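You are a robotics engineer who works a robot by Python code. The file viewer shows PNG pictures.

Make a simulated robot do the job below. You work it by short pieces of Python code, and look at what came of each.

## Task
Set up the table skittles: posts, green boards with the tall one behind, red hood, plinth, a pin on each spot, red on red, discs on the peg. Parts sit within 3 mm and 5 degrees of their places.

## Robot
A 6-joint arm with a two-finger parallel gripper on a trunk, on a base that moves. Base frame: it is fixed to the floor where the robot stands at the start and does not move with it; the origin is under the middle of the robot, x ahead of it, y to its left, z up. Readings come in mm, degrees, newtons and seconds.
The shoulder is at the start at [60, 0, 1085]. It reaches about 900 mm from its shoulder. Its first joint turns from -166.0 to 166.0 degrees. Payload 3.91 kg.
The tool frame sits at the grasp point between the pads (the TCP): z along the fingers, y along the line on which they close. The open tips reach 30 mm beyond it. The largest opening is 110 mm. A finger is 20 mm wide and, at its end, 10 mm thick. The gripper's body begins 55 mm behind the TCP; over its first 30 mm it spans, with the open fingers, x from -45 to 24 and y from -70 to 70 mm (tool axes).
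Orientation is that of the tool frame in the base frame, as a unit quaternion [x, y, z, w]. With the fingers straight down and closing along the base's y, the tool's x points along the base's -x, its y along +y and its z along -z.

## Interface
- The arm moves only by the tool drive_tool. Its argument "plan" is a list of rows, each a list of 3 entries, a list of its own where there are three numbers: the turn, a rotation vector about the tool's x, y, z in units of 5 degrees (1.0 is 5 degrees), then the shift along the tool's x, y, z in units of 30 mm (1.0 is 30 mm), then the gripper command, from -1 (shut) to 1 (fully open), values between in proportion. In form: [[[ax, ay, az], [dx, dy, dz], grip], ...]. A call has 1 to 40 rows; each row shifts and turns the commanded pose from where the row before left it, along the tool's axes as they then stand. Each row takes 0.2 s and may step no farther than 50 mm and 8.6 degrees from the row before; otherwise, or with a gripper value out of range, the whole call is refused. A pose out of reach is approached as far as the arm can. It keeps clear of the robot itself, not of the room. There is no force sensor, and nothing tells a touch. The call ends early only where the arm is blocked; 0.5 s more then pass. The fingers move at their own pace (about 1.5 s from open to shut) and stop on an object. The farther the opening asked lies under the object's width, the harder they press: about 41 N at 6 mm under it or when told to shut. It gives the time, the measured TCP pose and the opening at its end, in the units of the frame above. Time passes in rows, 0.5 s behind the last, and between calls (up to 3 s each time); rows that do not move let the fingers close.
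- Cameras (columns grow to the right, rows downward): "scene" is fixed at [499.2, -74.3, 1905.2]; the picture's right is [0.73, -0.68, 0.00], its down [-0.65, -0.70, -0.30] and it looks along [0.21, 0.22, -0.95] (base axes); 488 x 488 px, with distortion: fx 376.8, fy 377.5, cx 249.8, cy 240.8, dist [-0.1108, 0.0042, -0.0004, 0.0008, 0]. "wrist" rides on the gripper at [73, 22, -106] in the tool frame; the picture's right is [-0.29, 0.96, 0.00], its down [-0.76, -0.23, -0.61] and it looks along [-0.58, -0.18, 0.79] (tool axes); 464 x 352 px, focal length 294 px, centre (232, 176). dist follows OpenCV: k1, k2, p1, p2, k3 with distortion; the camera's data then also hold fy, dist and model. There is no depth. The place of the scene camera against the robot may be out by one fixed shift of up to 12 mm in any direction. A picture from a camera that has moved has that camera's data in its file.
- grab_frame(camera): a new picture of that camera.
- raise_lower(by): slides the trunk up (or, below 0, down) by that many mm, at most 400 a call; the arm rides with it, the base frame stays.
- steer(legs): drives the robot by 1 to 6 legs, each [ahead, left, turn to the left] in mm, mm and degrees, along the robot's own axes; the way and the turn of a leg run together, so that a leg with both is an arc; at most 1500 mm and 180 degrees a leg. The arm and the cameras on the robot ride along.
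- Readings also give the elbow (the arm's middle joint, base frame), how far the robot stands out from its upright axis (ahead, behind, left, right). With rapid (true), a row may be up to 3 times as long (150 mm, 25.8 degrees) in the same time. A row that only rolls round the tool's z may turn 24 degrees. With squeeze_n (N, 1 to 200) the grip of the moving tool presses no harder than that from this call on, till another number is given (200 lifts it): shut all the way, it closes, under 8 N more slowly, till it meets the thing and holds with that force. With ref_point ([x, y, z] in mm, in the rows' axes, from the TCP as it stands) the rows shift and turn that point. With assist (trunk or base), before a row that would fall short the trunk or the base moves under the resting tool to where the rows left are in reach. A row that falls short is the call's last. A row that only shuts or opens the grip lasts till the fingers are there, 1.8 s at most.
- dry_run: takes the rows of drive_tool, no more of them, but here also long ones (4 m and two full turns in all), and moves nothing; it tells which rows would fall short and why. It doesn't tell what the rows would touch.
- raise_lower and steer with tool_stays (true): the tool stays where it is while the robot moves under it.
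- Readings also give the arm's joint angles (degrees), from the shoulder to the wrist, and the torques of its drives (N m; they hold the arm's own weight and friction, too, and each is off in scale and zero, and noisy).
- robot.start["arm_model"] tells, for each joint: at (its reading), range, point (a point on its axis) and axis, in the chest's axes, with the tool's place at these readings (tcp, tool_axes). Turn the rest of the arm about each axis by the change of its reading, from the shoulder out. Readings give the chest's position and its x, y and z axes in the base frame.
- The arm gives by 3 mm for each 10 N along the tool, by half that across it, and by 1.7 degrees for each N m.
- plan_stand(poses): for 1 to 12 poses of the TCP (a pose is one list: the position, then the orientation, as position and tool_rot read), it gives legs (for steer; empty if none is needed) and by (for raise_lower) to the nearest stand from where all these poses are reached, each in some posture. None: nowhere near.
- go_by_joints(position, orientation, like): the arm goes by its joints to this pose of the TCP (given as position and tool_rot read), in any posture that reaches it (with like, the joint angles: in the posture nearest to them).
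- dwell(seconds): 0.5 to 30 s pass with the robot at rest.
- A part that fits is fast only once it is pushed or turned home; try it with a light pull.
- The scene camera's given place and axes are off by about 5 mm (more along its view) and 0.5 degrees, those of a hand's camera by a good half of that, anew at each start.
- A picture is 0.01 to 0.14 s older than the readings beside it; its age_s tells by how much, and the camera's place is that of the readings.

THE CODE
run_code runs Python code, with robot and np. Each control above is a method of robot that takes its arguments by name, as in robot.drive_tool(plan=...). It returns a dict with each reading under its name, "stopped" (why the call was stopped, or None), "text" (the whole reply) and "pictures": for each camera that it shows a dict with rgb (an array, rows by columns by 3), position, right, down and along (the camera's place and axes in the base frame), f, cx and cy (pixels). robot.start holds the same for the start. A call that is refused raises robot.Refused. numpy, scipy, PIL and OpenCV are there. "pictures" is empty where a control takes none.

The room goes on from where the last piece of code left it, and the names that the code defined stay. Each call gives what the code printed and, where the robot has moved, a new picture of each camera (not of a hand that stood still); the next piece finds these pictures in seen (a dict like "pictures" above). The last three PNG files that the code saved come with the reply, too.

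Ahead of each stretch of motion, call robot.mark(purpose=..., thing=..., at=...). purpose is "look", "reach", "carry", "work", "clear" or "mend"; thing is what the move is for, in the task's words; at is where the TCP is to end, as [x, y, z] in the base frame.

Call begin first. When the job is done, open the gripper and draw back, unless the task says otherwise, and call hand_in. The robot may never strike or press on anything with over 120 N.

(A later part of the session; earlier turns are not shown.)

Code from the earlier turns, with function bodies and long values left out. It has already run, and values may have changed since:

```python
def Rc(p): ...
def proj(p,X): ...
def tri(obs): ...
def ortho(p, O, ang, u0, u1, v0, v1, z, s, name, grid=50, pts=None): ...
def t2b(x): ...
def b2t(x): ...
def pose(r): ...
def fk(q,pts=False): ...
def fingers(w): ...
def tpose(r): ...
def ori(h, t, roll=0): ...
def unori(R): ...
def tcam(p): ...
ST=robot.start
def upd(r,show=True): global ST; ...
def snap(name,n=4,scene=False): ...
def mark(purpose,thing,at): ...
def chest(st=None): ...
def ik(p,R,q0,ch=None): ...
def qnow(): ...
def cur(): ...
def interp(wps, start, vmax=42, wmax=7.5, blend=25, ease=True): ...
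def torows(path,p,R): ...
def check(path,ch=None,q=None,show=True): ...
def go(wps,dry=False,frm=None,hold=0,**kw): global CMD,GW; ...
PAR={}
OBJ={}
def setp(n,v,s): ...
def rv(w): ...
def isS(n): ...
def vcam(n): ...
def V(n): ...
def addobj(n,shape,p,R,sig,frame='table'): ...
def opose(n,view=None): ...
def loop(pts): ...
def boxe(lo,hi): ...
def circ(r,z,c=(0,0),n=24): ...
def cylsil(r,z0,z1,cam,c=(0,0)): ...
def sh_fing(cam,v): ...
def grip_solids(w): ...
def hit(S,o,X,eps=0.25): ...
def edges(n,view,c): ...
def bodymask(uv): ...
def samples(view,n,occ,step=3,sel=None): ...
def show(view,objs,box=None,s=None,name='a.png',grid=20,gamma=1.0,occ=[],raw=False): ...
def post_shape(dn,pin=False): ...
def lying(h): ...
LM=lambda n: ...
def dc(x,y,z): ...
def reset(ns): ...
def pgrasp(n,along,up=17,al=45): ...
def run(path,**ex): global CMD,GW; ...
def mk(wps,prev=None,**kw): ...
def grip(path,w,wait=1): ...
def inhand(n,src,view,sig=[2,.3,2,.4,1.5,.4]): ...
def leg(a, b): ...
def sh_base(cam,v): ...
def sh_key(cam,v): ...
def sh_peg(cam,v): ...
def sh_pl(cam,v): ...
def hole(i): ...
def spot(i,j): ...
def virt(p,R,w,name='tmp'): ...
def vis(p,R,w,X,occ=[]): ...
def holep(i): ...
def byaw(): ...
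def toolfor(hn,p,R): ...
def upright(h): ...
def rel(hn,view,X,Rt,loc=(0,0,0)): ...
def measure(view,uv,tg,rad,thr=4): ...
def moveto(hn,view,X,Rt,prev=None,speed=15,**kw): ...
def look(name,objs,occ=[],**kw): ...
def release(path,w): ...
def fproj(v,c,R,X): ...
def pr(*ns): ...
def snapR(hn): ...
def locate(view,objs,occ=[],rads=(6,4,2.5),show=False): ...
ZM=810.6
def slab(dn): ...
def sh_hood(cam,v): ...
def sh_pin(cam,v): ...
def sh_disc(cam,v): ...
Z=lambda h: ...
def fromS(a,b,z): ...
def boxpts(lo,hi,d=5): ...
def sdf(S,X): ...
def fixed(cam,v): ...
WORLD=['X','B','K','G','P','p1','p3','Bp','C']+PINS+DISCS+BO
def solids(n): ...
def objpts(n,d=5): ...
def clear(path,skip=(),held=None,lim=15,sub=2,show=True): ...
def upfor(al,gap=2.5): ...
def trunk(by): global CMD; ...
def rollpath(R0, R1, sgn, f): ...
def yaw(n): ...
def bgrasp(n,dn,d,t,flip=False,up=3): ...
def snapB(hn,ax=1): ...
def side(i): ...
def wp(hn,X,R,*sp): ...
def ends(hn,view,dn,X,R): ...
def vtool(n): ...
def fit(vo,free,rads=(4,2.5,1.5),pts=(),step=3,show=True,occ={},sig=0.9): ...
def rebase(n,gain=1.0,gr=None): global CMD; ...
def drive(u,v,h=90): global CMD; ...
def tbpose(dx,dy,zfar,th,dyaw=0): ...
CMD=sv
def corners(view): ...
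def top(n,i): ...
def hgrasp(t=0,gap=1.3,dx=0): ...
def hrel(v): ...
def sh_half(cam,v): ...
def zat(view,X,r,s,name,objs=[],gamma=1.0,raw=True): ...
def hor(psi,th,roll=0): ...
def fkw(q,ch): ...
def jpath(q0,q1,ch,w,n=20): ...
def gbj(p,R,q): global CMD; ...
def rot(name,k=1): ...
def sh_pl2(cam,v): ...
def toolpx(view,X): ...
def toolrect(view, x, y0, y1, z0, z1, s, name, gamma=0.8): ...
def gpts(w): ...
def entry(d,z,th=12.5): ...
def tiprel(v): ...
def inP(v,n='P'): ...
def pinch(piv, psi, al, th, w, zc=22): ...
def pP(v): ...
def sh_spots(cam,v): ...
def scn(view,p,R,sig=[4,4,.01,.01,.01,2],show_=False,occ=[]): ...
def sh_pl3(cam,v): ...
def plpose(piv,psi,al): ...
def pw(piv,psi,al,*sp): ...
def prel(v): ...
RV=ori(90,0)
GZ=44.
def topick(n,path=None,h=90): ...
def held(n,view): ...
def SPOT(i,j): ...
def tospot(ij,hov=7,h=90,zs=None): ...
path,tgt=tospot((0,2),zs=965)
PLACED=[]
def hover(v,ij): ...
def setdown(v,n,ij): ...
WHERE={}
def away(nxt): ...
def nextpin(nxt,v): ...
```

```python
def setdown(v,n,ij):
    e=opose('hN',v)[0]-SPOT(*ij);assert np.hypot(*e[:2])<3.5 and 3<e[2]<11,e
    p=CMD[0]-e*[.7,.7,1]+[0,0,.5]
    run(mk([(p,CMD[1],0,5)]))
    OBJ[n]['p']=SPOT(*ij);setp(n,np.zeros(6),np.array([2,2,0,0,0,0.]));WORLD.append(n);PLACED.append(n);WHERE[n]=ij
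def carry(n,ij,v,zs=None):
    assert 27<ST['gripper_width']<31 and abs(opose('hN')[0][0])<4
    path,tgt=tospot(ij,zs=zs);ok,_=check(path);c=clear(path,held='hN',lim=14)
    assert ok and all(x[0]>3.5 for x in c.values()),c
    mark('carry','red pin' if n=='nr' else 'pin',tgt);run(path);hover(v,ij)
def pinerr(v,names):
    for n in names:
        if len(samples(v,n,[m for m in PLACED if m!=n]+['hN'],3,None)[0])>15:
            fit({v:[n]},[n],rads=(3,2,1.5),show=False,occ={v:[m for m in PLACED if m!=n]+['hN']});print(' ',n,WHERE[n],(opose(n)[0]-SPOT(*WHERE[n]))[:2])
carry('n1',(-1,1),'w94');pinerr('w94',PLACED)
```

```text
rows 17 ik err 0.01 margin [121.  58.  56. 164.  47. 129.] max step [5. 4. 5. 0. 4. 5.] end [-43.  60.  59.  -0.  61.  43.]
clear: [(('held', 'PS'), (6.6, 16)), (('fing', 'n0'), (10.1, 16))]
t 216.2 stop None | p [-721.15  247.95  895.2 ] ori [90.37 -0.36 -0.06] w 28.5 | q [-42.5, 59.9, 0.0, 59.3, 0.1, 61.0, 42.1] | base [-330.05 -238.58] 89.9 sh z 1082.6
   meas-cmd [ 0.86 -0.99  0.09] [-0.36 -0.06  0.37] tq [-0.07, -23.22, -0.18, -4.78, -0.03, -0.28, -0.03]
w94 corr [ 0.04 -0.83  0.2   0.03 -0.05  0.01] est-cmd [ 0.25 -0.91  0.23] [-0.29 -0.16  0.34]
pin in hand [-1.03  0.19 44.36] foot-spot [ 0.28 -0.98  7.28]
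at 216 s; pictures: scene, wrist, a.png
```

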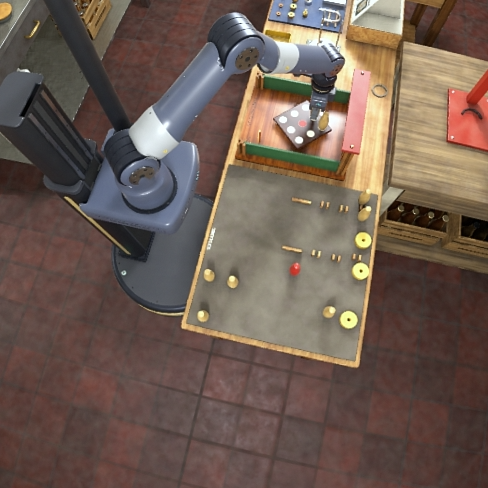

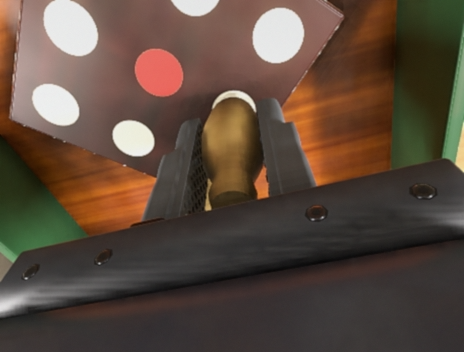

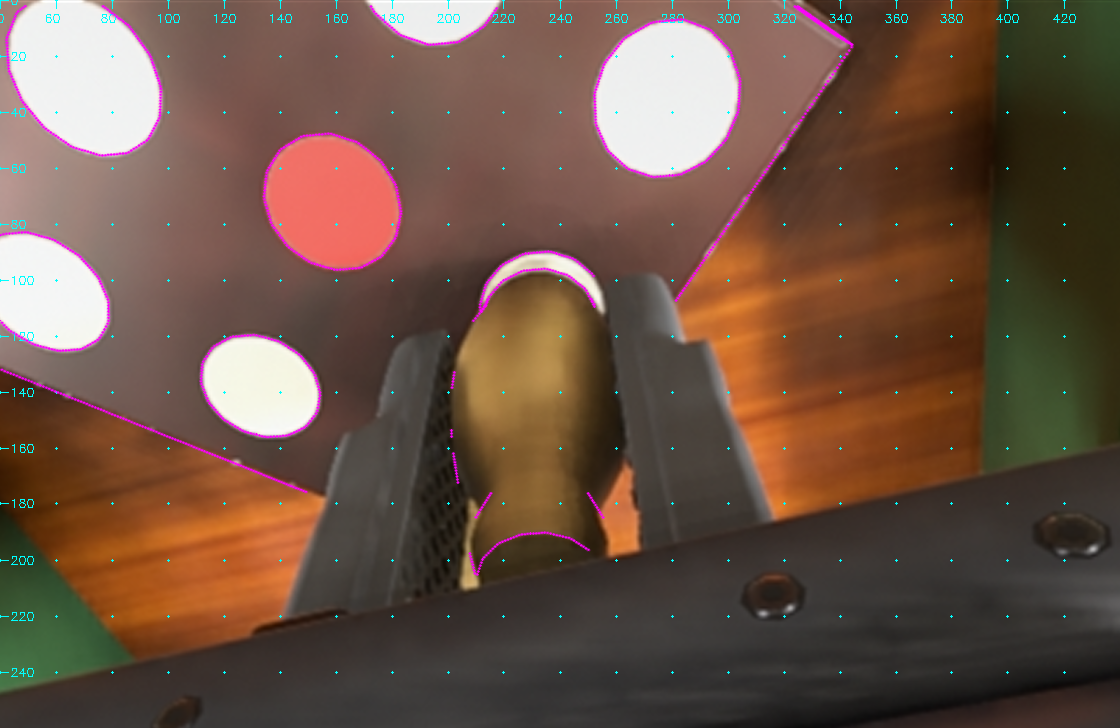

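```python
def away(nxt,w=48,gz=44):
    p0,R=CMD;tgt=opose(nxt)[0];d=(tgt-p0)*[1,1,0];L=np.linalg.norm(d);d/=L;zt=843.7+78.4+30
    w0=[(np.r_[p0[:2],zt+3],R,44,34),(np.r_[p0[:2]+d[:2]*20,zt+22],R,w,40)]
    if tgt[1]>400 and tgt[0]<-400: w0+=[(np.array([-530,255,zt+30]),RV,w,42),(np.array([-455,345,zt+35]),RV,w,42)];d=np.array([0,1.,0])
    path=mk(w0+[(np.r_[tgt[:2]-d[:2]*20,ZM+136],RV,w,42),(tgt+[0,0,110],RV,w,36),(tgt+[0,0,gz+12],RV,w,30),(tgt+[0,0,gz],RV,w,14)],[(p0,R,44)])
    return grip(path,0),tgt+[0,0,gz]
def nextpin(nxt,v,dry=False,**kw):
    path,t=away(nxt,**kw);ok,_=check(path);c=clear(path[:-1],lim=14)
    if dry: return path
    assert ok and all(x[0]>2.9 for x in c.values()),c
    mark('clear','pin',CMD[0]);run(path[:1]);mark('reach','red pin' if nxt=='nr' else 'pin',t);run(path[1:])
    look(v,[],scene=True);held(nxt,v)
def tospot(ij,hov=7,h=90,zs=None):
    X=SPOT(*ij);R=ori(h,0);a=opose('hN')[0];off=-R@a;p0=CMD[0];tgt=X+off;zs=zs or 935+a[2]
    via=[np.array([-455,345,zs]),np.array([-530,255,zs])] if (p0[1]>400 and p0[0]<-400) else []
    d0=((via[0] if via else tgt)-p0)[:2];d0/=np.linalg.norm(d0);d=(tgt-(via[-1] if via else p0))[:2];L=np.linalg.norm(d);d/=L
    w=[(p0+[0,0,60],CMD[1],0,34),(np.r_[p0[:2]+d0*18,906+a[2]],CMD[1],0,40)]+[(x,R,0,42) for x in via]
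    w+=[(np.r_[tgt[:2]-d*min(110,L/2),zs],R,0,42),(np.r_[tgt[:2]-d*14,zs-4],R,0,38),(tgt+[0,0,64],R,0,34),(tgt+[0,0,hov],R,0,26)]
    return mk(w),tgt
setdown('w94','n1',(-1,1))
nextpin('n6','w95',dry=True,w=42,gz=50);
```

```text
t 217.1 stop None | p [-722.06  248.22  890.  ] ori [90.37 -0.41 -0.21] w 28.5 | q [-42.5, 60.7, 0.0, 59.1, 0.1, 60.5, 42.1] | base [-330.05 -238.58] 89.9 sh z 1082.6
   meas-cmd [ 0.15 -1.41  1.67] [-0.41 -0.21  0.37] tq [0.25, -22.82, -0.09, -4.37, 0.04, -0.2, -0.04]
rows 20 ik err 0.04 margin [121.  45.  36. 164.  41. 130.] max step [ 4.  7. 10.  0.  4.  4.] end [-13.  73.  38.  -0.  69.  13.]
clear: [(('fing', 'X'), (4.0, 17)), (('fing', 'n7'), (5.7, 17)), (('fing', 'n6'), (6.2, 16.5)), (('fing', 'n1'), (7.1, 0)), (('fing', 'n0'), (8.0, 0.5))]
at 217 s; pictures: scene, wrist
```

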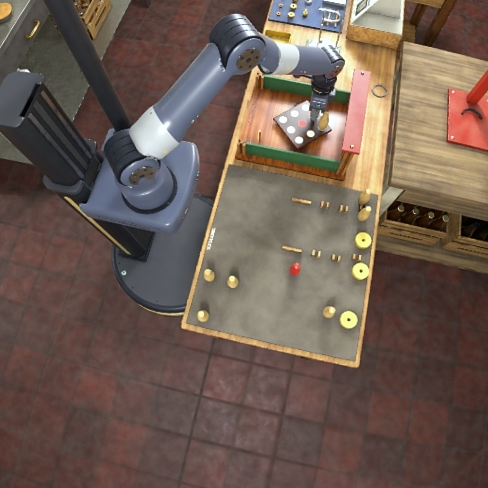

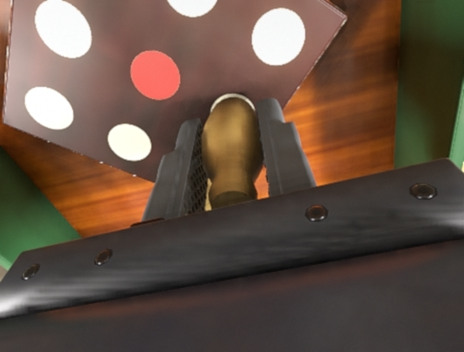

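```python
def away(nxt,w=48,gz=44):
    p0,R=CMD;tgt=opose(nxt)[0];d=(tgt-p0)*[1,1,0];L=np.linalg.norm(d);d/=L;zt=843.7+78.4+30
    w0=[(np.r_[p0[:2],zt+3],R,44,34),(np.r_[p0[:2]+d[:2]*20,zt+22],R,w,40)]
    if tgt[1]>400 and tgt[0]<-400: w0=[w0[0],(np.r_[p0[0]+22,p0[1],zt+24],R,w,40),(np.array([-535,265,zt+36]),RV,w,42),(np.array([-465,345,zt+46]),RV,w,42)];d=np.array([0,1.,0])
    path=mk(w0+[(np.r_[tgt[:2]-d[:2]*16,ZM+146],RV,w,38),(tgt+[0,0,122],RV,w,30),(tgt+[0,0,gz+12],RV,w,27),(tgt+[0,0,gz],RV,w,14)],[(p0,R,44)])
    return grip(path,0),tgt+[0,0,gz]
nextpin('n6','w95',w=42,gz=50)
show('w95',['hN'],box=[100,40,330,230],s=4,name='b.png')
carry('n6',(-2,0),'w96');pinerr('w96',PLACED)
```

```text
rows 20 ik err 0.04 margin [121.  45.  35. 164.  40. 130.] max step [ 4.  7. 10.  0.  4.  4.] end [-13.  73.  38.  -0.  69.  13.]
clear: [(('fing', 'X'), (4.0, 17)), (('fing', 'n7'), (5.7, 17)), (('fing', 'n6'), (6.2, 16.5)), (('fing', 'n1'), (7.1, 0)), (('fing', 'n0'), (8.0, 0.5))]
t 217.6 stop None | p [-721.61  248.15  890.1 ] ori [90.37 -0.41 -0.21] w 44.3 | q [-42.5, 60.6, 0.0, 59.1, 0.1, 60.6, 42.0] | base [-330.05 -238.58] 89.9 sh z 1082.6
   meas-cmd [ 0.59 -1.48  1.77] [-0.41 -0.21  0.37] tq [-0.27, -22.14, -0.07, -4.88, -0.02, -0.17, 0.02]
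t 222.1 stop None | p [-470.87  448.38  860.2 ] ori [90.37 -0.26  0.25] w 28.5 | q [-12.6, 73.2, 0.0, 38.0, 0.3, 68.9, 12.1] | base [-330.05 -238.58] 89.9 sh z 1084.2
   meas-cmd [ 1.34 -0.27 -0.4 ] [-0.26  0.25  0.37] tq [0.03, -24.96, -0.12, -5.34, -0.03, -0.2, 0.01]
w95 corr [ 0.86  0.2  -0.42  0.    0.    0.  ] est-cmd [ 0.48 -0.46  0.02] [-0.3   0.19  0.3 ]
by readings [-0.73  0.31 50.02]
res {'w95': (55, 0.31)}
  hN [-0.23  0.08  0.23 -0.04 -0.25  0.  ] +- [0.28 0.2  0.54 0.16 0.25 0.  ] -> p [-0.95  0.28 50.25]
rows 18 ik err 0.02 margin [117.  46.  36. 164.  41. 125.] max step [ 4.  7. 11.  0.  4.  4.] end [-47.  60.  59.  -0.  61.  47.]
clear: [(('held', 'PS'), (6.6, 17)), (('held', 'X'), (9.3, 0)), (('fing', 'n1'), (10.2, 17)), (('held', 'n1'), (14.0, 12.5))]
t 226.1 stop None | p [-755.41  214.13  900.2 ] ori [90.22 -0.15  0.05] w 28.5 | q [-47.2, 59.3, 0.0, 59.5, 0.1, 61.2, 46.7] | base [-330.05 -238.58] 89.9 sh z 1082.7
   meas-cmd [-0.85 -2.14 -0.75] [-0.15  0.05  0.22] tq [0.79, -22.45, -0.16, -4.97, -0.13, -0.24, -0.02]
w96 corr [ 0.81 -0.03  1.39  0.04 -0.1   0.1 ] est-cmd [-0.56 -1.61  0.06] [-0.2  -0.15  0.37]
pin in hand [-1.1   0.26 50.24] foot-spot [-0.42 -1.64  7.07]
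at 226 s; pictures: scene, wrist, b.png, a.png
```

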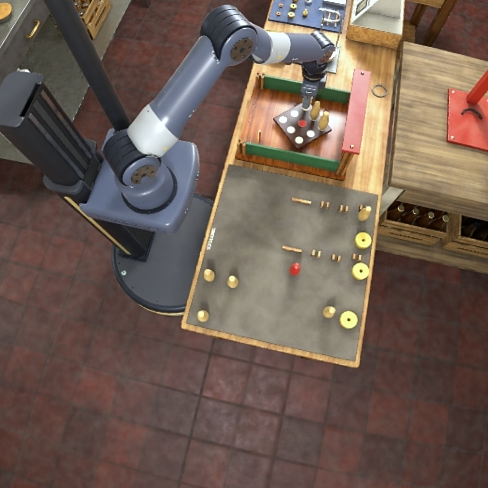

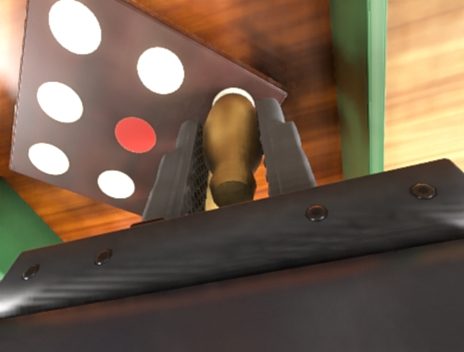

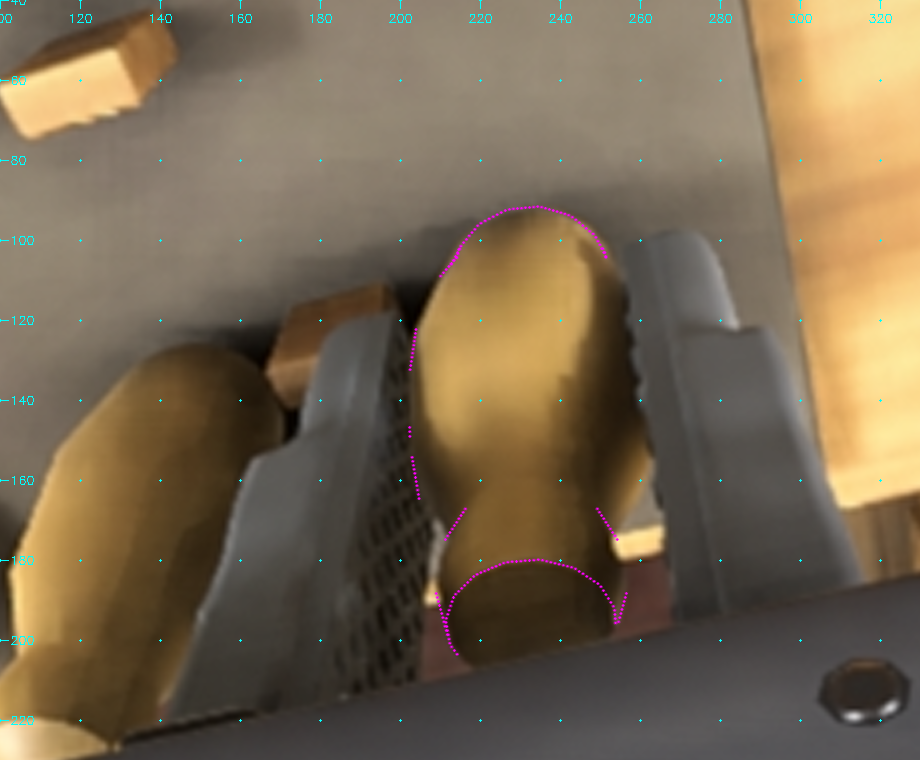

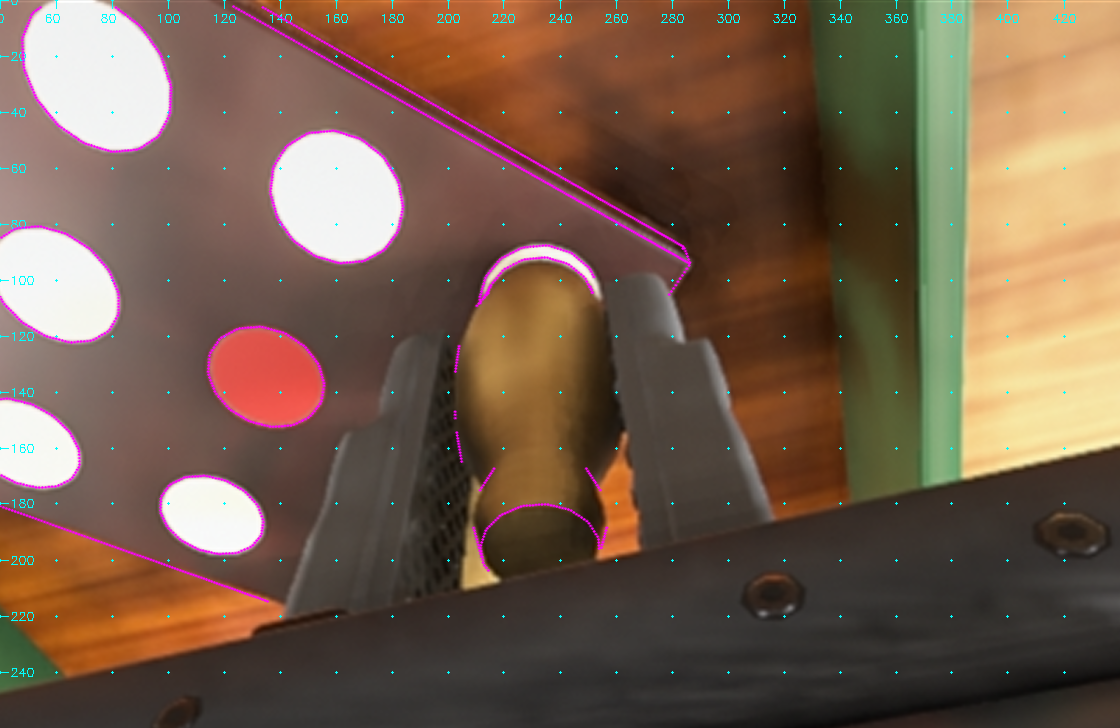

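```python
def setdown(v,n,ij):
    e=opose('hN',v)[0]-SPOT(*ij);assert np.hypot(*e[:2])<3.5 and 3<e[2]<11,e
    p=CMD[0]-e*[.8,.8,1]+[0,0,.1]
    run(mk([(p,CMD[1],0,5)]))
    vv=v+'d';look(vv,['PS'],occ=['hN','hood']+PLACED);e=opose('hN',vv)[0]-SPOT(*ij);print('SET',n,ij,e);ERR[n]=e
    assert np.hypot(*e[:2])<2 and e[2]<1.6,e
    OBJ[n]['p']=SPOT(*ij)+e*[1,1,0];setp(n,np.zeros(6),np.array([2,2,0,0,0,0.]));WORLD.append(n);PLACED.append(n);WHERE[n]=ij
ERR={}
setdown('w96','n6',(-2,0))
nextpin('n7','w97',w=44,gz=50)
carry('n7',(1,1),'w98');pinerr('w98',PLACED)
```

```text
t 226.9 stop None | p [-754.09  215.52  895.1 ] ori [90.22 -0.15  0.05] w 28.5 | q [-47.0, 59.9, 0.0, 59.3, 0.1, 60.8, 46.5] | base [-330.11 -238.66] 89.9 sh z 1082.8
   meas-cmd [ 0.13 -2.06  1.12] [-0.15  0.05  0.22] tq [0.23, -21.22, -0.34, -4.71, -0.15, -0.2, 0.02]
w96d corr [ 0.5  -0.42 -0.17  0.07 -0.03 -0.09] est-cmd [ 0.31 -0.9   1.32] [-0.12 -0.07  0.2 ]
SET n6 (-2, 0) [0.72 0.45 1.36]
rows 21 ik err 0.04 margin [117.  45.  37. 164.  40. 125.] max step [5. 6. 8. 0. 4. 5.] end [-8. 73. 39. -0. 68.  8.]
clear: [(('fing', 'X'), (4.0, 18)), (('fing', 'n6'), (7.1, 0)), (('fing', 'n7'), (7.2, 17.5)), (('fing', 'n1'), (7.4, 0))]
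t 227.5 stop None | p [-753.8   216.29  893.3 ] ori [90.22 -0.2  -0.11] w 44.2 | q [-47.0, 60.0, 0.0, 59.4, 0.1, 60.7, 46.6] | base [-330.05 -238.58] 89.9 sh z 1082.7
   meas-cmd [ 0.42 -1.28 -0.68] [-0.2  -0.11  0.22] tq [-0.13, -22.74, -0.02, -5.02, 0.0, -0.21, -0.03]
t 232.1 stop None | p [-415.73  456.63  860.7 ] ori [90.22 -0.26 -0.  ] w 28.0 | q [-7.8, 72.9, 0.0, 38.9, -0.1, 68.5, 7.4] | base [-330.05 -238.58] 89.9 sh z 1083.1
   meas-cmd [1.54 1.92 0.1 ] [-0.26 -0.01  0.22] tq [-0.11, -24.62, -0.52, -5.24, -0.07, -0.15, -0.04]
w97 corr [0.02 0.52 0.51 0.   0.   0.  ] est-cmd [ 1.52  1.4  -0.41] [-0.38 -0.14  0.32]
by readings [ 1.06  1.64 49.59]
res {'w97': (49, 0.24)}
  hN [-0.13 -0.04  0.27  0.07 -0.35  0.  ] +- [0.29 0.2  0.56 0.17 0.25 0.  ] -> p [ 0.93  0.16 49.86]
rows 15 ik err 0.02 margin [127.  47.  37. 164.  41. 135.] max step [ 4.  6. 10.  0.  3.  4.] end [-37.  54.  70.  -0.  56.  37.]
clear: [(('held', 'X'), (3.4, 0)), (('held', 'PS'), (6.6, 14)), (('fing', 'n0'), (8.7, 14))]
Traceback (most recent call last):
  File "code132", line 11, in <module>
    carry('n7',(1,1),'w98');pinerr('w98',PLACED)
    ~~~~~^^^^^^^^^^^^^^^^^^
  File "code129", line 9, in carry
    assert ok and all(x[0]>3.5 for x in c.values()),c
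           ^^^^^^^^^^^^^^^^^^^^^^^^^^^^^^^^^^^^^^^^
AssertionError: {('held', 'X'): (3.4, 0), ('fing', 'n0'): (8.7, 14), ('held', 'PS'): (6.6, 14)}
at 232 s; pictures: scene, wrist
```

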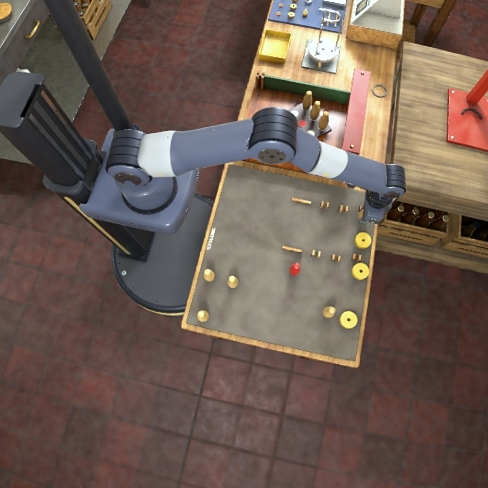

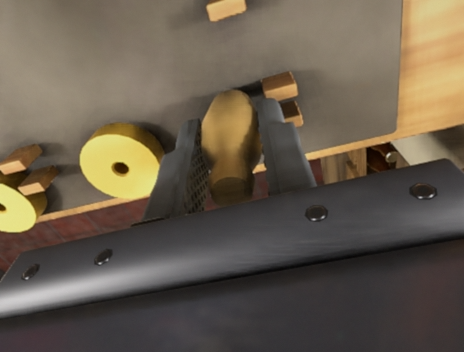

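```python
def carry(n,ij,v,zs=None):
    assert 27<ST['gripper_width']<31 and abs(opose('hN')[0][0])<4
    path,tgt=tospot(ij,zs=zs);ok,_=check(path);c=clear(path,held='hN',lim=14)
    assert ok and all(x[0]>3.5 or x[1]==0 for x in c.values()),c
    mark('carry','red pin' if n=='nr' else 'pin',tgt);run(path);hover(v,ij)
def setdown(v,n,ij):
    e=opose('hN',v)[0]-SPOT(*ij);assert np.hypot(*e[:2])<3.5 and 3<e[2]<11,e
    p=CMD[0]-e*[.7,.7,1]+[0,0,.4]
    run(mk([(p,CMD[1],0,5)]))
    vv=v+'d';look(vv,['PS'],occ=['hN','hood']+PLACED);e=opose('hN',vv)[0]-SPOT(*ij);print('SET',n,ij,e);ERR[n]=e
    assert np.hypot(*e[:2])<2 and e[2]<2.2,e
    OBJ[n]['p']=SPOT(*ij)+e*[1,1,0];setp(n,np.zeros(6),np.array([2,2,0,0,0,0.]));WORLD.append(n);PLACED.append(n);WHERE[n]=ij
carry('n7',(1,1),'w98');pinerr('w98',PLACED)
```

```text
rows 15 ik err 0.02 margin [127.  47.  37. 164.  41. 135.] max step [ 4.  6. 10.  0.  3.  4.] end [-37.  54.  70.  -0.  56.  37.]
clear: [(('held', 'X'), (3.4, 0)), (('held', 'PS'), (6.6, 14)), (('fing', 'n0'), (8.7, 14))]
t 235.5 stop None | p [-655.92  249.    900.6 ] ori [90.37 -0.25 -0.26] w 28.0 | q [-37.3, 54.1, 0.0, 70.0, 0.1, 56.1, 36.8] | base [-330.11 -238.66] 89.9 sh z 1082.7
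   meas-cmd [ 0.69 -1.64  0.04] [-0.25 -0.26  0.37] tq [0.06, -20.98, 0.1, -4.68, -0.09, -0.25, -0.04]
w98 corr [ 0.43 -0.08 -0.1   0.04  0.04 -0.01] est-cmd [ 0.2  -0.1   0.08] [-0.39 -0.16  0.31]
pin in hand [ 0.92  0.3  49.79] foot-spot [ 0.21 -0.43  7.15]
  n0 (0, 2) [0.02 0.19]
  n1 (-1, 1) [ 0.12 -0.03]
  n6 (-2, 0) [1.34 0.11]
at 235 s; pictures: scene, wrist, a.png
```

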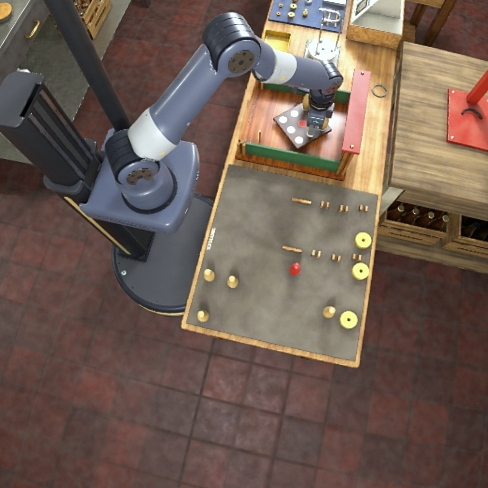

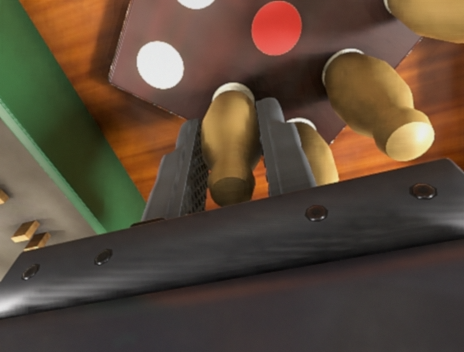

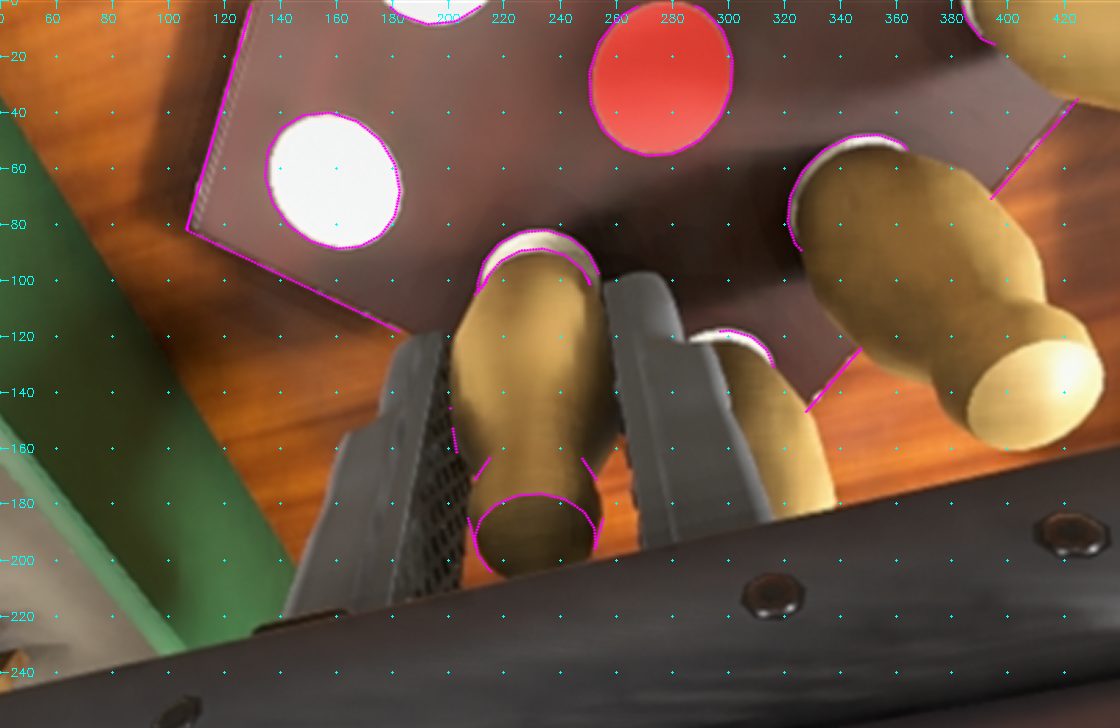

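```python
setdown('w98','n7',(1,1))
nextpin('nr','w99',w=46,gz=47)
carry('nr',(0,0),'w100');pinerr('w100',PLACED)
```

```text
t 236.3 stop None | p [-656.04  250.05  894.6 ] ori [90.37 -0.2  -0.11] w 28.0 | q [-37.2, 54.8, 0.0, 70.0, 0.1, 55.4, 36.8] | base [-330.05 -238.58] 89.9 sh z 1082.7
   meas-cmd [ 0.72 -0.89  0.8 ] [-0.2  -0.11  0.37] tq [0.3, -21.22, 0.01, -4.12, -0.02, -0.28, -0.05]
w98d corr [ 0.46  1.38 -0.29  0.05  0.04 -0.02] est-cmd [0.14 0.19 0.61] [-0.23 -0.11  0.34]
SET n7 (1, 1) [-0.04  0.29  0.93]
rows 22 ik err 0.01 margin [127.  63.  63. 164.  52. 135.] max step [5. 4. 4. 0. 4. 5.] end [ 15.  52.  85.  -0.  43. -15.]
clear: [(('fing', 'n0'), (6.8, 0)), (('fing', 'n7'), (7.1, 0)), (('fing', 'nr'), (8.2, 18))]
t 236.9 stop None | p [-657.87  249.86  894.1 ] ori [90.37 -0.25 -0.26] w 44.2 | q [-37.3, 54.9, 0.0, 70.0, 0.1, 55.4, 36.8] | base [-330.05 -238.58] 89.9 sh z 1082.7
   meas-cmd [-1.11 -1.08  0.3 ] [-0.25 -0.26  0.37] tq [0.27, -21.25, -0.23, -4.19, -0.01, -0.28, -0.06]
t 242.1 stop None | p [-203.59  280.04  857.1 ] ori [90.37  0.11 -0.2 ] w 28.3 | q [15.3, 52.2, 0.0, 84.9, -0.1, 42.7, -15.6] | base [-330.05 -238.58] 89.9 sh z 1082.7
   meas-cmd [ 0.15  0.1  -0.5 ] [ 0.11 -0.2   0.37] tq [-0.74, -18.1, -0.18, -3.3, 0.0, -0.24, 0.02]
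w99 corr [-0.52 -0.24 -0.18  0.    0.    0.  ] est-cmd [ 0.67  0.34 -0.32] [ 0.01 -0.12  0.34]
by readings [ 0.35  0.77 46.68]
res {'w99': (49, 0.26)}
  hN [ 0.1  -0.04  0.19 -0.09 -0.45  0.  ] +- [0.28 0.21 0.55 0.18 0.24 0.  ] -> p [ 0.45  0.16 46.87]
rows 18 ik err 0.01 margin [122.  64.  61. 164.  53. 130.] max step [5. 4. 4. 0. 4. 5.] end [-42.  54.  71.  -0.  55.  42.]
clear: [(('held', 'PS'), (6.6, 17)), (('fing', 'n1'), (9.0, 17)), (('fing', 'n7'), (9.1, 17))]
t 246.5 stop None | p [-688.12  216.06  896.9 ] ori [90.37 -0.    0.  ] w 28.3 | q [-42.2, 53.8, 0.0, 71.6, 0.1, 54.4, 41.8] | base [-330.11 -238.66] 89.9 sh z 1082.8
   meas-cmd [ 1.22 -1.49 -0.67] [0.   0.   0.37] tq [-0.26, -21.46, -0.08, -4.49, -0.04, -0.19, -0.03]
w100 corr [-0.98  0.62  0.57  0.04 -0.01 -0.01] est-cmd [ 0.44 -0.68 -0.4 ] [-0.05 -0.02  0.23]
pin in hand [ 0.43  0.2  46.77] foot-spot [ 0.42 -0.7   6.7 ]
  n1 (-1, 1) [-0.03  0.38]
  n6 (-2, 0) [0.08 0.87]
at 247 s; pictures: scene, wrist, a.png
```

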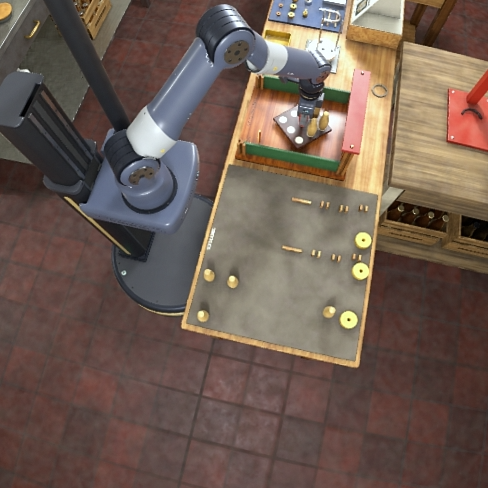

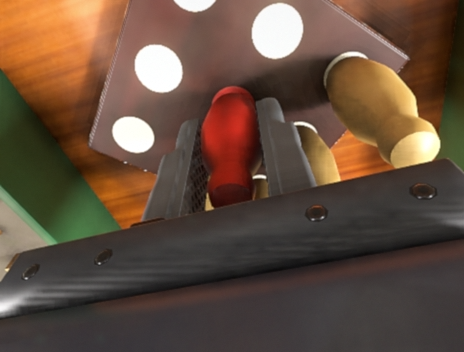

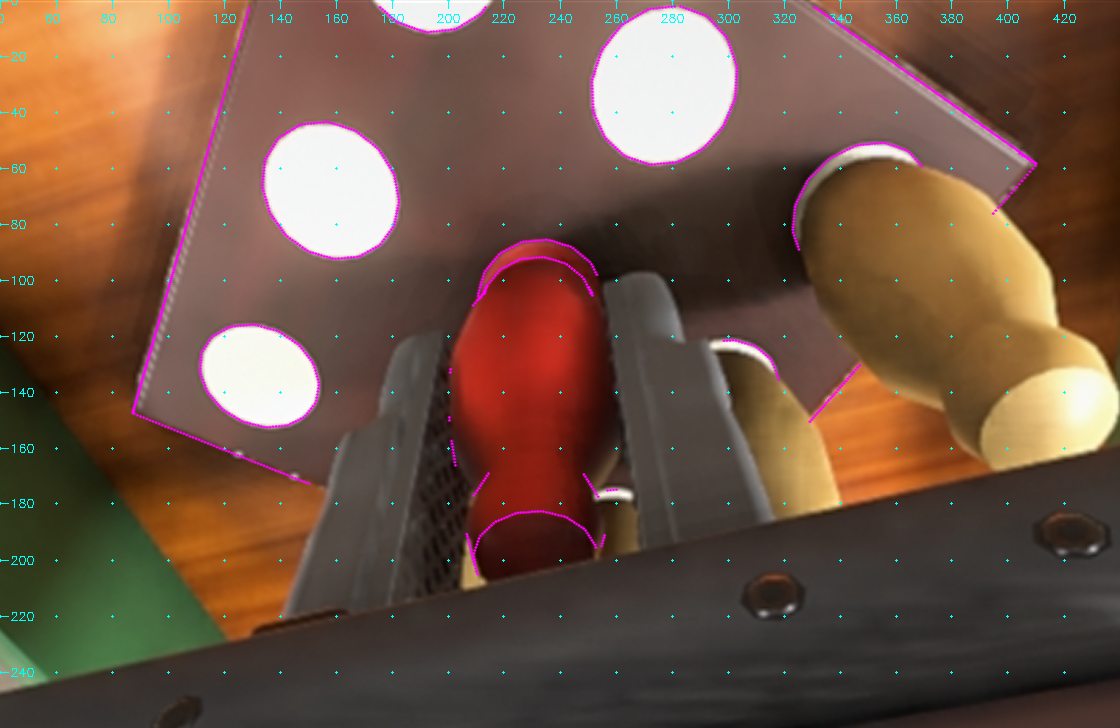

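```python
setdown('w100','nr',(0,0))
nextpin('n3','w101',w=46,gz=47)
carry('n3',(-1,-1),'w102');pinerr('w102',PLACED)
```

```text
t 247.3 stop None | p [-687.97  216.44  892.4 ] ori [90.27  0.1   0.05] w 28.3 | q [-42.2, 54.4, 0.0, 71.7, 0.0, 53.7, 41.8] | base [-330.05 -238.58] 89.9 sh z 1082.9
   meas-cmd [ 1.66 -1.6   1.13] [0.1  0.05 0.27] tq [-0.24, -20.27, -0.17, -3.63, -0.04, -0.07, 0.04]
w100d corr [ 1.43 -0.55  1.06  0.02 -0.04  0.03] est-cmd [ 1.13 -0.7   0.63] [0.09 0.09 0.19]
SET nr (0, 0) [ 0.73 -0.11  1.43]
rows 25 ik err 0.01 margin [122.  63.  39. 164.  53. 130.] max step [7. 4. 6. 0. 4. 7.] end [ 34.  42. 110.  -0.  28. -34.]
clear: [(('fing', 'nr'), (6.3, 0)), (('fing', 'n7'), (7.1, 0)), (('fing', 'n1'), (7.3, 0)), (('fing', 'n3'), (8.2, 21))]
t 248.1 stop None | p [-687.28  216.57  890.8 ] ori [90.27  0.05 -0.1 ] w 44.0 | q [-42.2, 54.4, 0.0, 71.7, 0.0, 53.7, 41.8] | base [-330.05 -238.58] 89.9 sh z 1082.8
   meas-cmd [ 2.36 -1.47 -0.47] [ 0.05 -0.1   0.27] tq [0.01, -20.7, -0.31, -4.43, -0.02, -0.16, -0.02]
t 254.4 stop None | p [-128.64  114.13  858.4 ] ori [90.37 -0.36 -0.06] w 28.2 | q [34.3, 42.3, 0.0, 109.4, -0.2, 28.6, -34.5] | base [-330.05 -238.58] 89.9 sh z 1082.0
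   meas-cmd [1.14 0.39 0.8 ] [-0.36 -0.06  0.37] tq [-0.91, -14.18, 0.17, -2.01, -0.11, -0.06, 0.0]
w101 corr [ 0.05 -0.29  0.35  0.    0.    0.  ] est-cmd [1.1  0.69 0.45] [-0.31  0.02  0.37]
by readings [ 0.42  1.08 47.45]
res {'w101': (48, 0.26)}
  hN [-0.71 -0.04 -0.15 -0.05  0.03  0.  ] +- [0.34 0.21 0.57 0.18 0.28 0.  ] -> p [-0.29  0.16 47.3 ]
rows 21 ik err 0.01 margin [117.  64.  37. 164.  53. 125.] max step [7. 6. 7. 0. 5. 7.] end [-47.  54.  71.  -0.  55.  47.]
clear: [(('held', 'PS'), (6.7, 20)), (('fing', 'nr'), (9.7, 20)), (('fing', 'n6'), (10.5, 20))]
t 259.5 stop None | p [-721.31  183.44  898.7 ] ori [90.37 -0.36 -0.06] w 28.2 | q [-47.2, 53.8, 0.0, 71.6, 0.3, 54.7, 46.6] | base [-330.05 -238.58] 89.9 sh z 1084.0
   meas-cmd [ 0.76 -0.76  0.7 ] [-0.36 -0.06  0.37] tq [0.38, -21.21, -0.15, -4.38, 0.06, -0.23, -0.04]
w102 corr [ 0.23 -0.06  0.05  0.06 -0.02 -0.09] est-cmd [ 0.39 -0.63 -0.24] [-0.22  0.08  0.22]
pin in hand [-0.77  0.12 47.28] foot-spot [ 0.35 -0.34  6.78]
  n6 (-2, 0) [0.67 1.24]
at 260 s; pictures: scene, wrist, a.png
```

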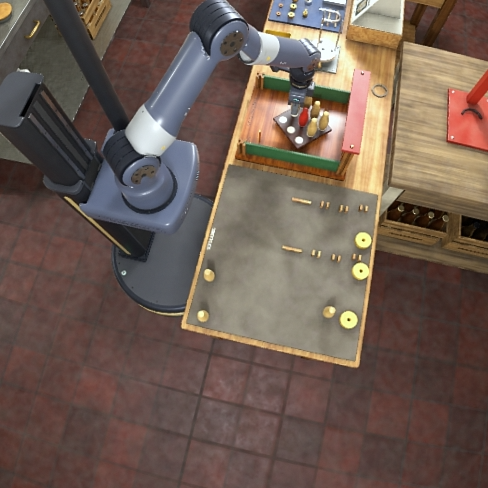

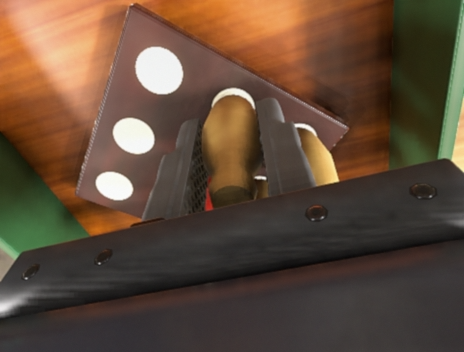

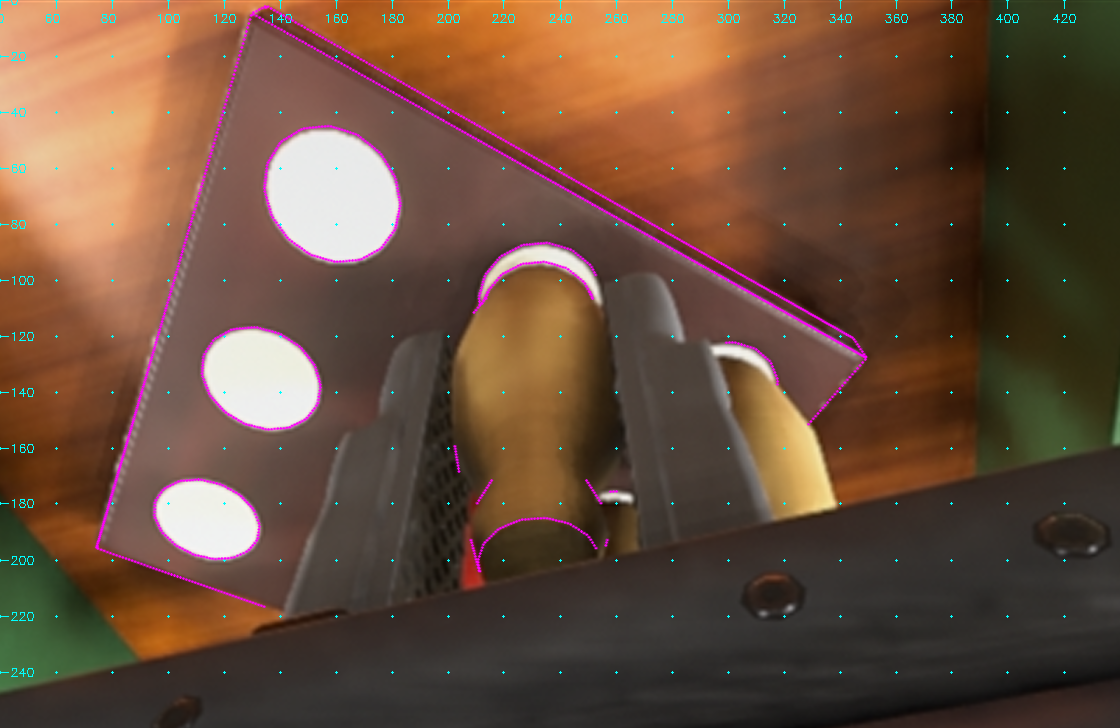

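```python
setdown('w102','n3',(-1,-1))
nextpin('n2','w103',w=46,gz=47)
carry('n2',(2,0),'w104');pinerr('w104',PLACED)
```

```text
t 260.2 stop None | p [-721.4   183.13  891.3 ] ori [90.37 -0.36 -0.06] w 28.2 | q [-47.1, 54.4, 0.0, 71.6, 0.3, 54.1, 46.5] | base [-330.05 -238.58] 89.9 sh z 1084.0
   meas-cmd [ 0.92 -1.3  -0.32] [-0.36 -0.06  0.37] tq [0.28, -21.02, -0.03, -4.56, -0.01, -0.25, -0.06]
w102d corr [-0.25 -0.55 -0.69  0.07  0.   -0.16] est-cmd [ 0.99 -0.14 -0.24] [-0.26  0.02  0.23]
SET n3 (-1, -1) [0.75 0.35 0.4 ]
rows 27 ik err 0.04 margin [117.  49.  45. 164.  44. 125.] max step [5. 4. 7. 0. 4. 5.] end [ 21.  69.  47.  -0.  63. -22.]
clear: [(('fing', 'n3'), (6.4, 0.5)), (('fing', 'nr'), (7.7, 0)), (('fing', 'n2'), (8.2, 23)), (('fing', 'n6'), (9.2, 0.5))]
t 260.8 stop None | p [-721.59  183.38  890.6 ] ori [90.37 -0.36 -0.06] w 44.1 | q [-47.2, 54.4, 0.0, 71.5, 0.3, 54.2, 46.6] | base [-330.05 -238.58] 89.9 sh z 1084.0
   meas-cmd [ 0.73 -1.05 -1.02] [-0.36 -0.06  0.37] tq [0.09, -20.51, -0.16, -4.32, -0.05, -0.21, -0.02]
t 267.3 stop None | p [-101.58  394.45  856.2 ] ori [90.37 -0.31  0.1 ] w 28.1 | q [21.5, 69.3, 0.0, 47.3, -0.1, 63.6, -21.9] | base [-330.05 -238.58] 89.9 sh z 1082.7
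   meas-cmd [ 2.88 -0.78 -1.4 ] [-0.31  0.1   0.37] tq [-1.08, -23.35, -0.22, -4.1, 0.02, -0.05, 0.03]
w103 corr [ 1.19 -0.06 -0.3   0.    0.    0.  ] est-cmd [ 1.69 -0.71 -1.1 ] [-0.36  0.11  0.39]
by readings [-1.01  1.6  45.9 ]
res {'w103': (45, 0.2)}
  hN [ 0.13 -0.11  0.05  0.01 -0.42  0.  ] +- [0.3  0.21 0.59 0.18 0.26 0.  ] -> p [-0.89  0.09 45.95]
rows 20 ik err 0.01 margin [127.  51.  46. 164.  45. 135.] max step [5. 4. 7. 0. 3. 5.] end [-37.  49.  81.  -0.  49.  37.]
clear: [(('held', 'PS'), (6.6, 19)), (('fing', 'n7'), (10.6, 19))]
t 272.2 stop None | p [-623.26  214.44  896.1 ] ori [90.27 -0.46  0.15] w 28.1 | q [-36.7, 49.2, 0.0, 81.6, 0.4, 49.4, 36.0] | base [-330.11 -238.66] 89.9 sh z 1084.4
   meas-cmd [ 0.81 -1.65 -0.55] [-0.46  0.14  0.27] tq [0.4, -19.44, 0.02, -3.87, -0.07, -0.28, -0.06]
w104 corr [ 0.07  1.13 -0.61  0.02 -0.02 -0.02] est-cmd [-0.1  -1.14 -1.26] [-0.5   0.1   0.27]
pin in hand [-0.96  0.2  45.98] foot-spot [-0.29 -1.46  5.71]
  n7 (1, 1) [0.45 0.36]
  nr (0, 0) [0.58 0.36]
  n3 (-1, -1) [ 1.2 -0.3]
at 272 s; pictures: scene, wrist, a.png
```

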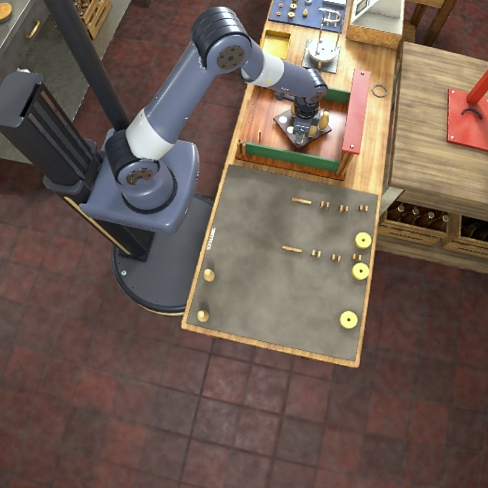

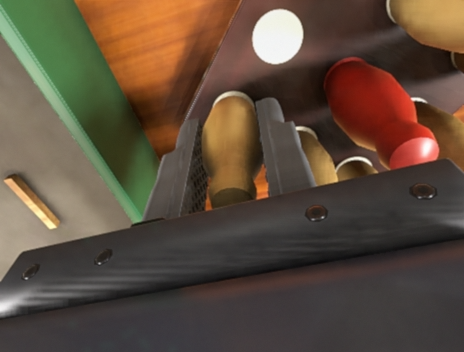

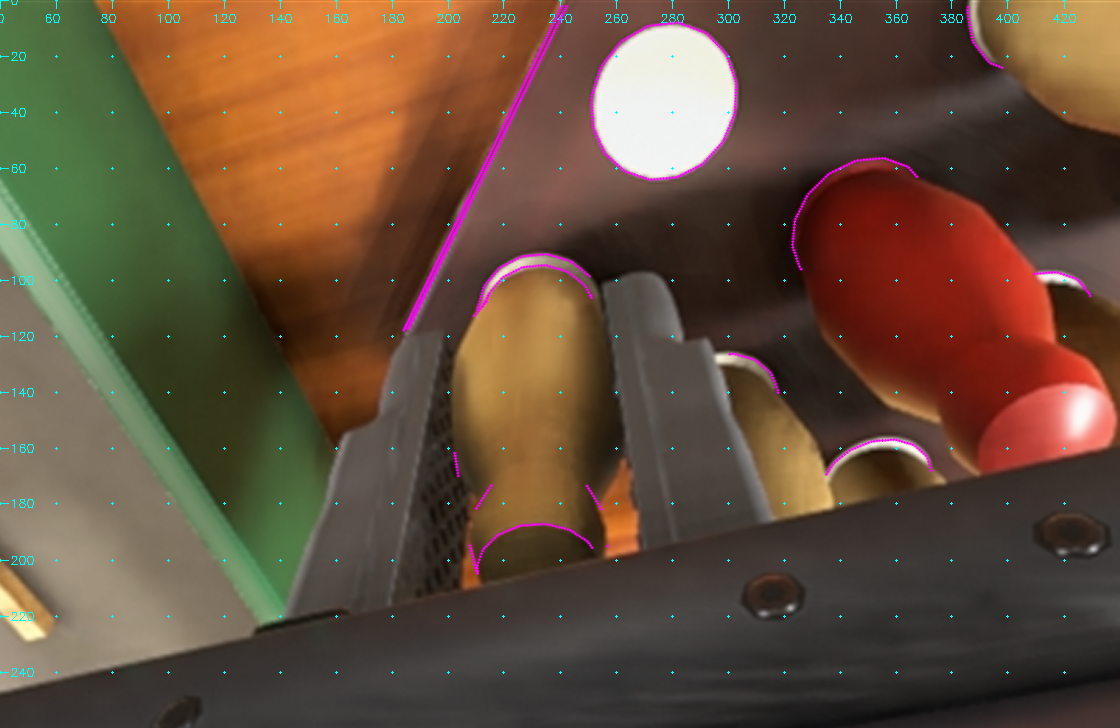

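```python
setdown('w104','n2',(2,0))
pth=nextpin('n4','w105',dry=True,w=46,gz=47);t=robot.dry_run(plan=torows(pth,*CMD))['text'];print(t);assert 'every row' in t
nextpin('n4','w105',w=46,gz=47)
carry('n4',(1,-1),'w106');pinerr('w106',PLACED)
```

```text
t 273.0 stop None | p [-624.02  215.45  890.9 ] ori [90.27 -0.46  0.15] w 28.1 | q [-36.6, 49.8, 0.0, 81.5, 0.4, 48.9, 35.9] | base [-330.05 -238.58] 89.9 sh z 1084.4
   meas-cmd [-0.16 -1.66 -0.44] [-0.46  0.14  0.27] tq [0.01, -19.2, -0.37, -3.77, -0.01, -0.29, -0.02]
w104d corr [-1.09  0.67 -0.43  0.01 -0.02 -0.02] est-cmd [ 0.19 -1.28 -0.85] [-0.36  0.01  0.26]
SET n2 (2, 0) [ 0.27 -0.47  0.81]
rows 24 ik err 0.01 margin [122.  68.  30. 164.  58. 130.] max step [8. 5. 6. 0. 5. 8.] end [ 42.  39. 120.  -0.  21. -42.]
clear: [(('fing', 'n2'), (7.2, 0.5)), (('fing', 'n7'), (8.1, 0)), (('fing', 'n4'), (8.2, 20))]
every row is in reach
rows 24 ik err 0.01 margin [122.  68.  30. 164.  58. 130.] max step [8. 5. 6. 0. 5. 8.] end [ 42.  39. 120.  -0.  21. -42.]
clear: [(('fing', 'n2'), (7.2, 0.5)), (('fing', 'n7'), (8.1, 0)), (('fing', 'n4'), (8.2, 20))]
t 273.7 stop None | p [-623.66  215.45  891.1 ] ori [90.27 -0.46  0.15] w 44.2 | q [-36.6, 49.7, 0.0, 81.5, 0.3, 49.0, 35.9] | base [-330.05 -238.58] 89.9 sh z 1084.4
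   meas-cmd [ 0.2  -1.67 -0.24] [-0.46  0.14  0.27] tq [-0.12, -19.09, 0.08, -3.76, -0.01, -0.19, -0.03]
t 279.6 stop None | p [-132.77   42.63  857.6 ] ori [90.12 -0.15 -0.21] w 28.3 | q [41.4, 38.5, 0.0, 120.3, -0.6, 21.1, -40.9] | base [-330.05 -238.58] 89.9 sh z 1083.5
   meas-cmd [ 0.98 -0.95  0.  ] [-0.15 -0.21  0.12] tq [-1.14, -10.88, 0.01, 0.11, 0.15, -0.07, -0.07]
w105 corr [ 0.37 -0.77  0.51  0.    0.    0.  ] est-cmd [ 0.61 -0.19 -0.51] [-0.17 -0.23  0.06]
by readings [-0.33  0.8  46.48]
res {'w105': (45, 0.25)}
  hN [-0.88 -0.03  0.06 -0.14 -0.34  0.  ] +- [0.3  0.21 0.59 0.18 0.25 0.  ] -> p [-1.21  0.17 46.54]
rows 20 ik err 0.02 margin [122.  69.  28. 164.  58. 130.] max step [9. 6. 6. 0. 6. 9.] end [-42.  49.  82.  -0.  49.  42.]
clear: [(('held', 'PS'), (6.6, 19)), (('fing', 'n2'), (10.0, 19)), (('fing', 'nr'), (10.7, 19))]
t 284.5 stop None | p [-655.32  181.89  895.8 ] ori [90.12 -0.1  -0.05] w 28.3 | q [-42.1, 48.6, 0.0, 82.7, 0.0, 48.8, 41.9] | base [-330.05 -238.58] 89.9 sh z 1083.5
   meas-cmd [ 1.4  -1.28 -1.44] [-0.1  -0.05  0.12] tq [0.06, -19.37, -0.28, -3.54, -0.05, -0.29, -0.01]
w106 corr [-0.14  0.24  0.48  0.04 -0.02 -0.05] est-cmd [ 0.37 -0.76 -1.97] [-0.16 -0.14 -0.1 ]
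pin in hand [-1.32  0.19 46.53] foot-spot [ 0.47 -0.78  5.04]
  n1 (-1, 1) [ 0.16 -0.29]
  nr (0, 0) [0.53 0.05]
  n3 (-1, -1) [ 0.59 -0.04]
at 285 s; pictures: scene, wrist, a.png
```

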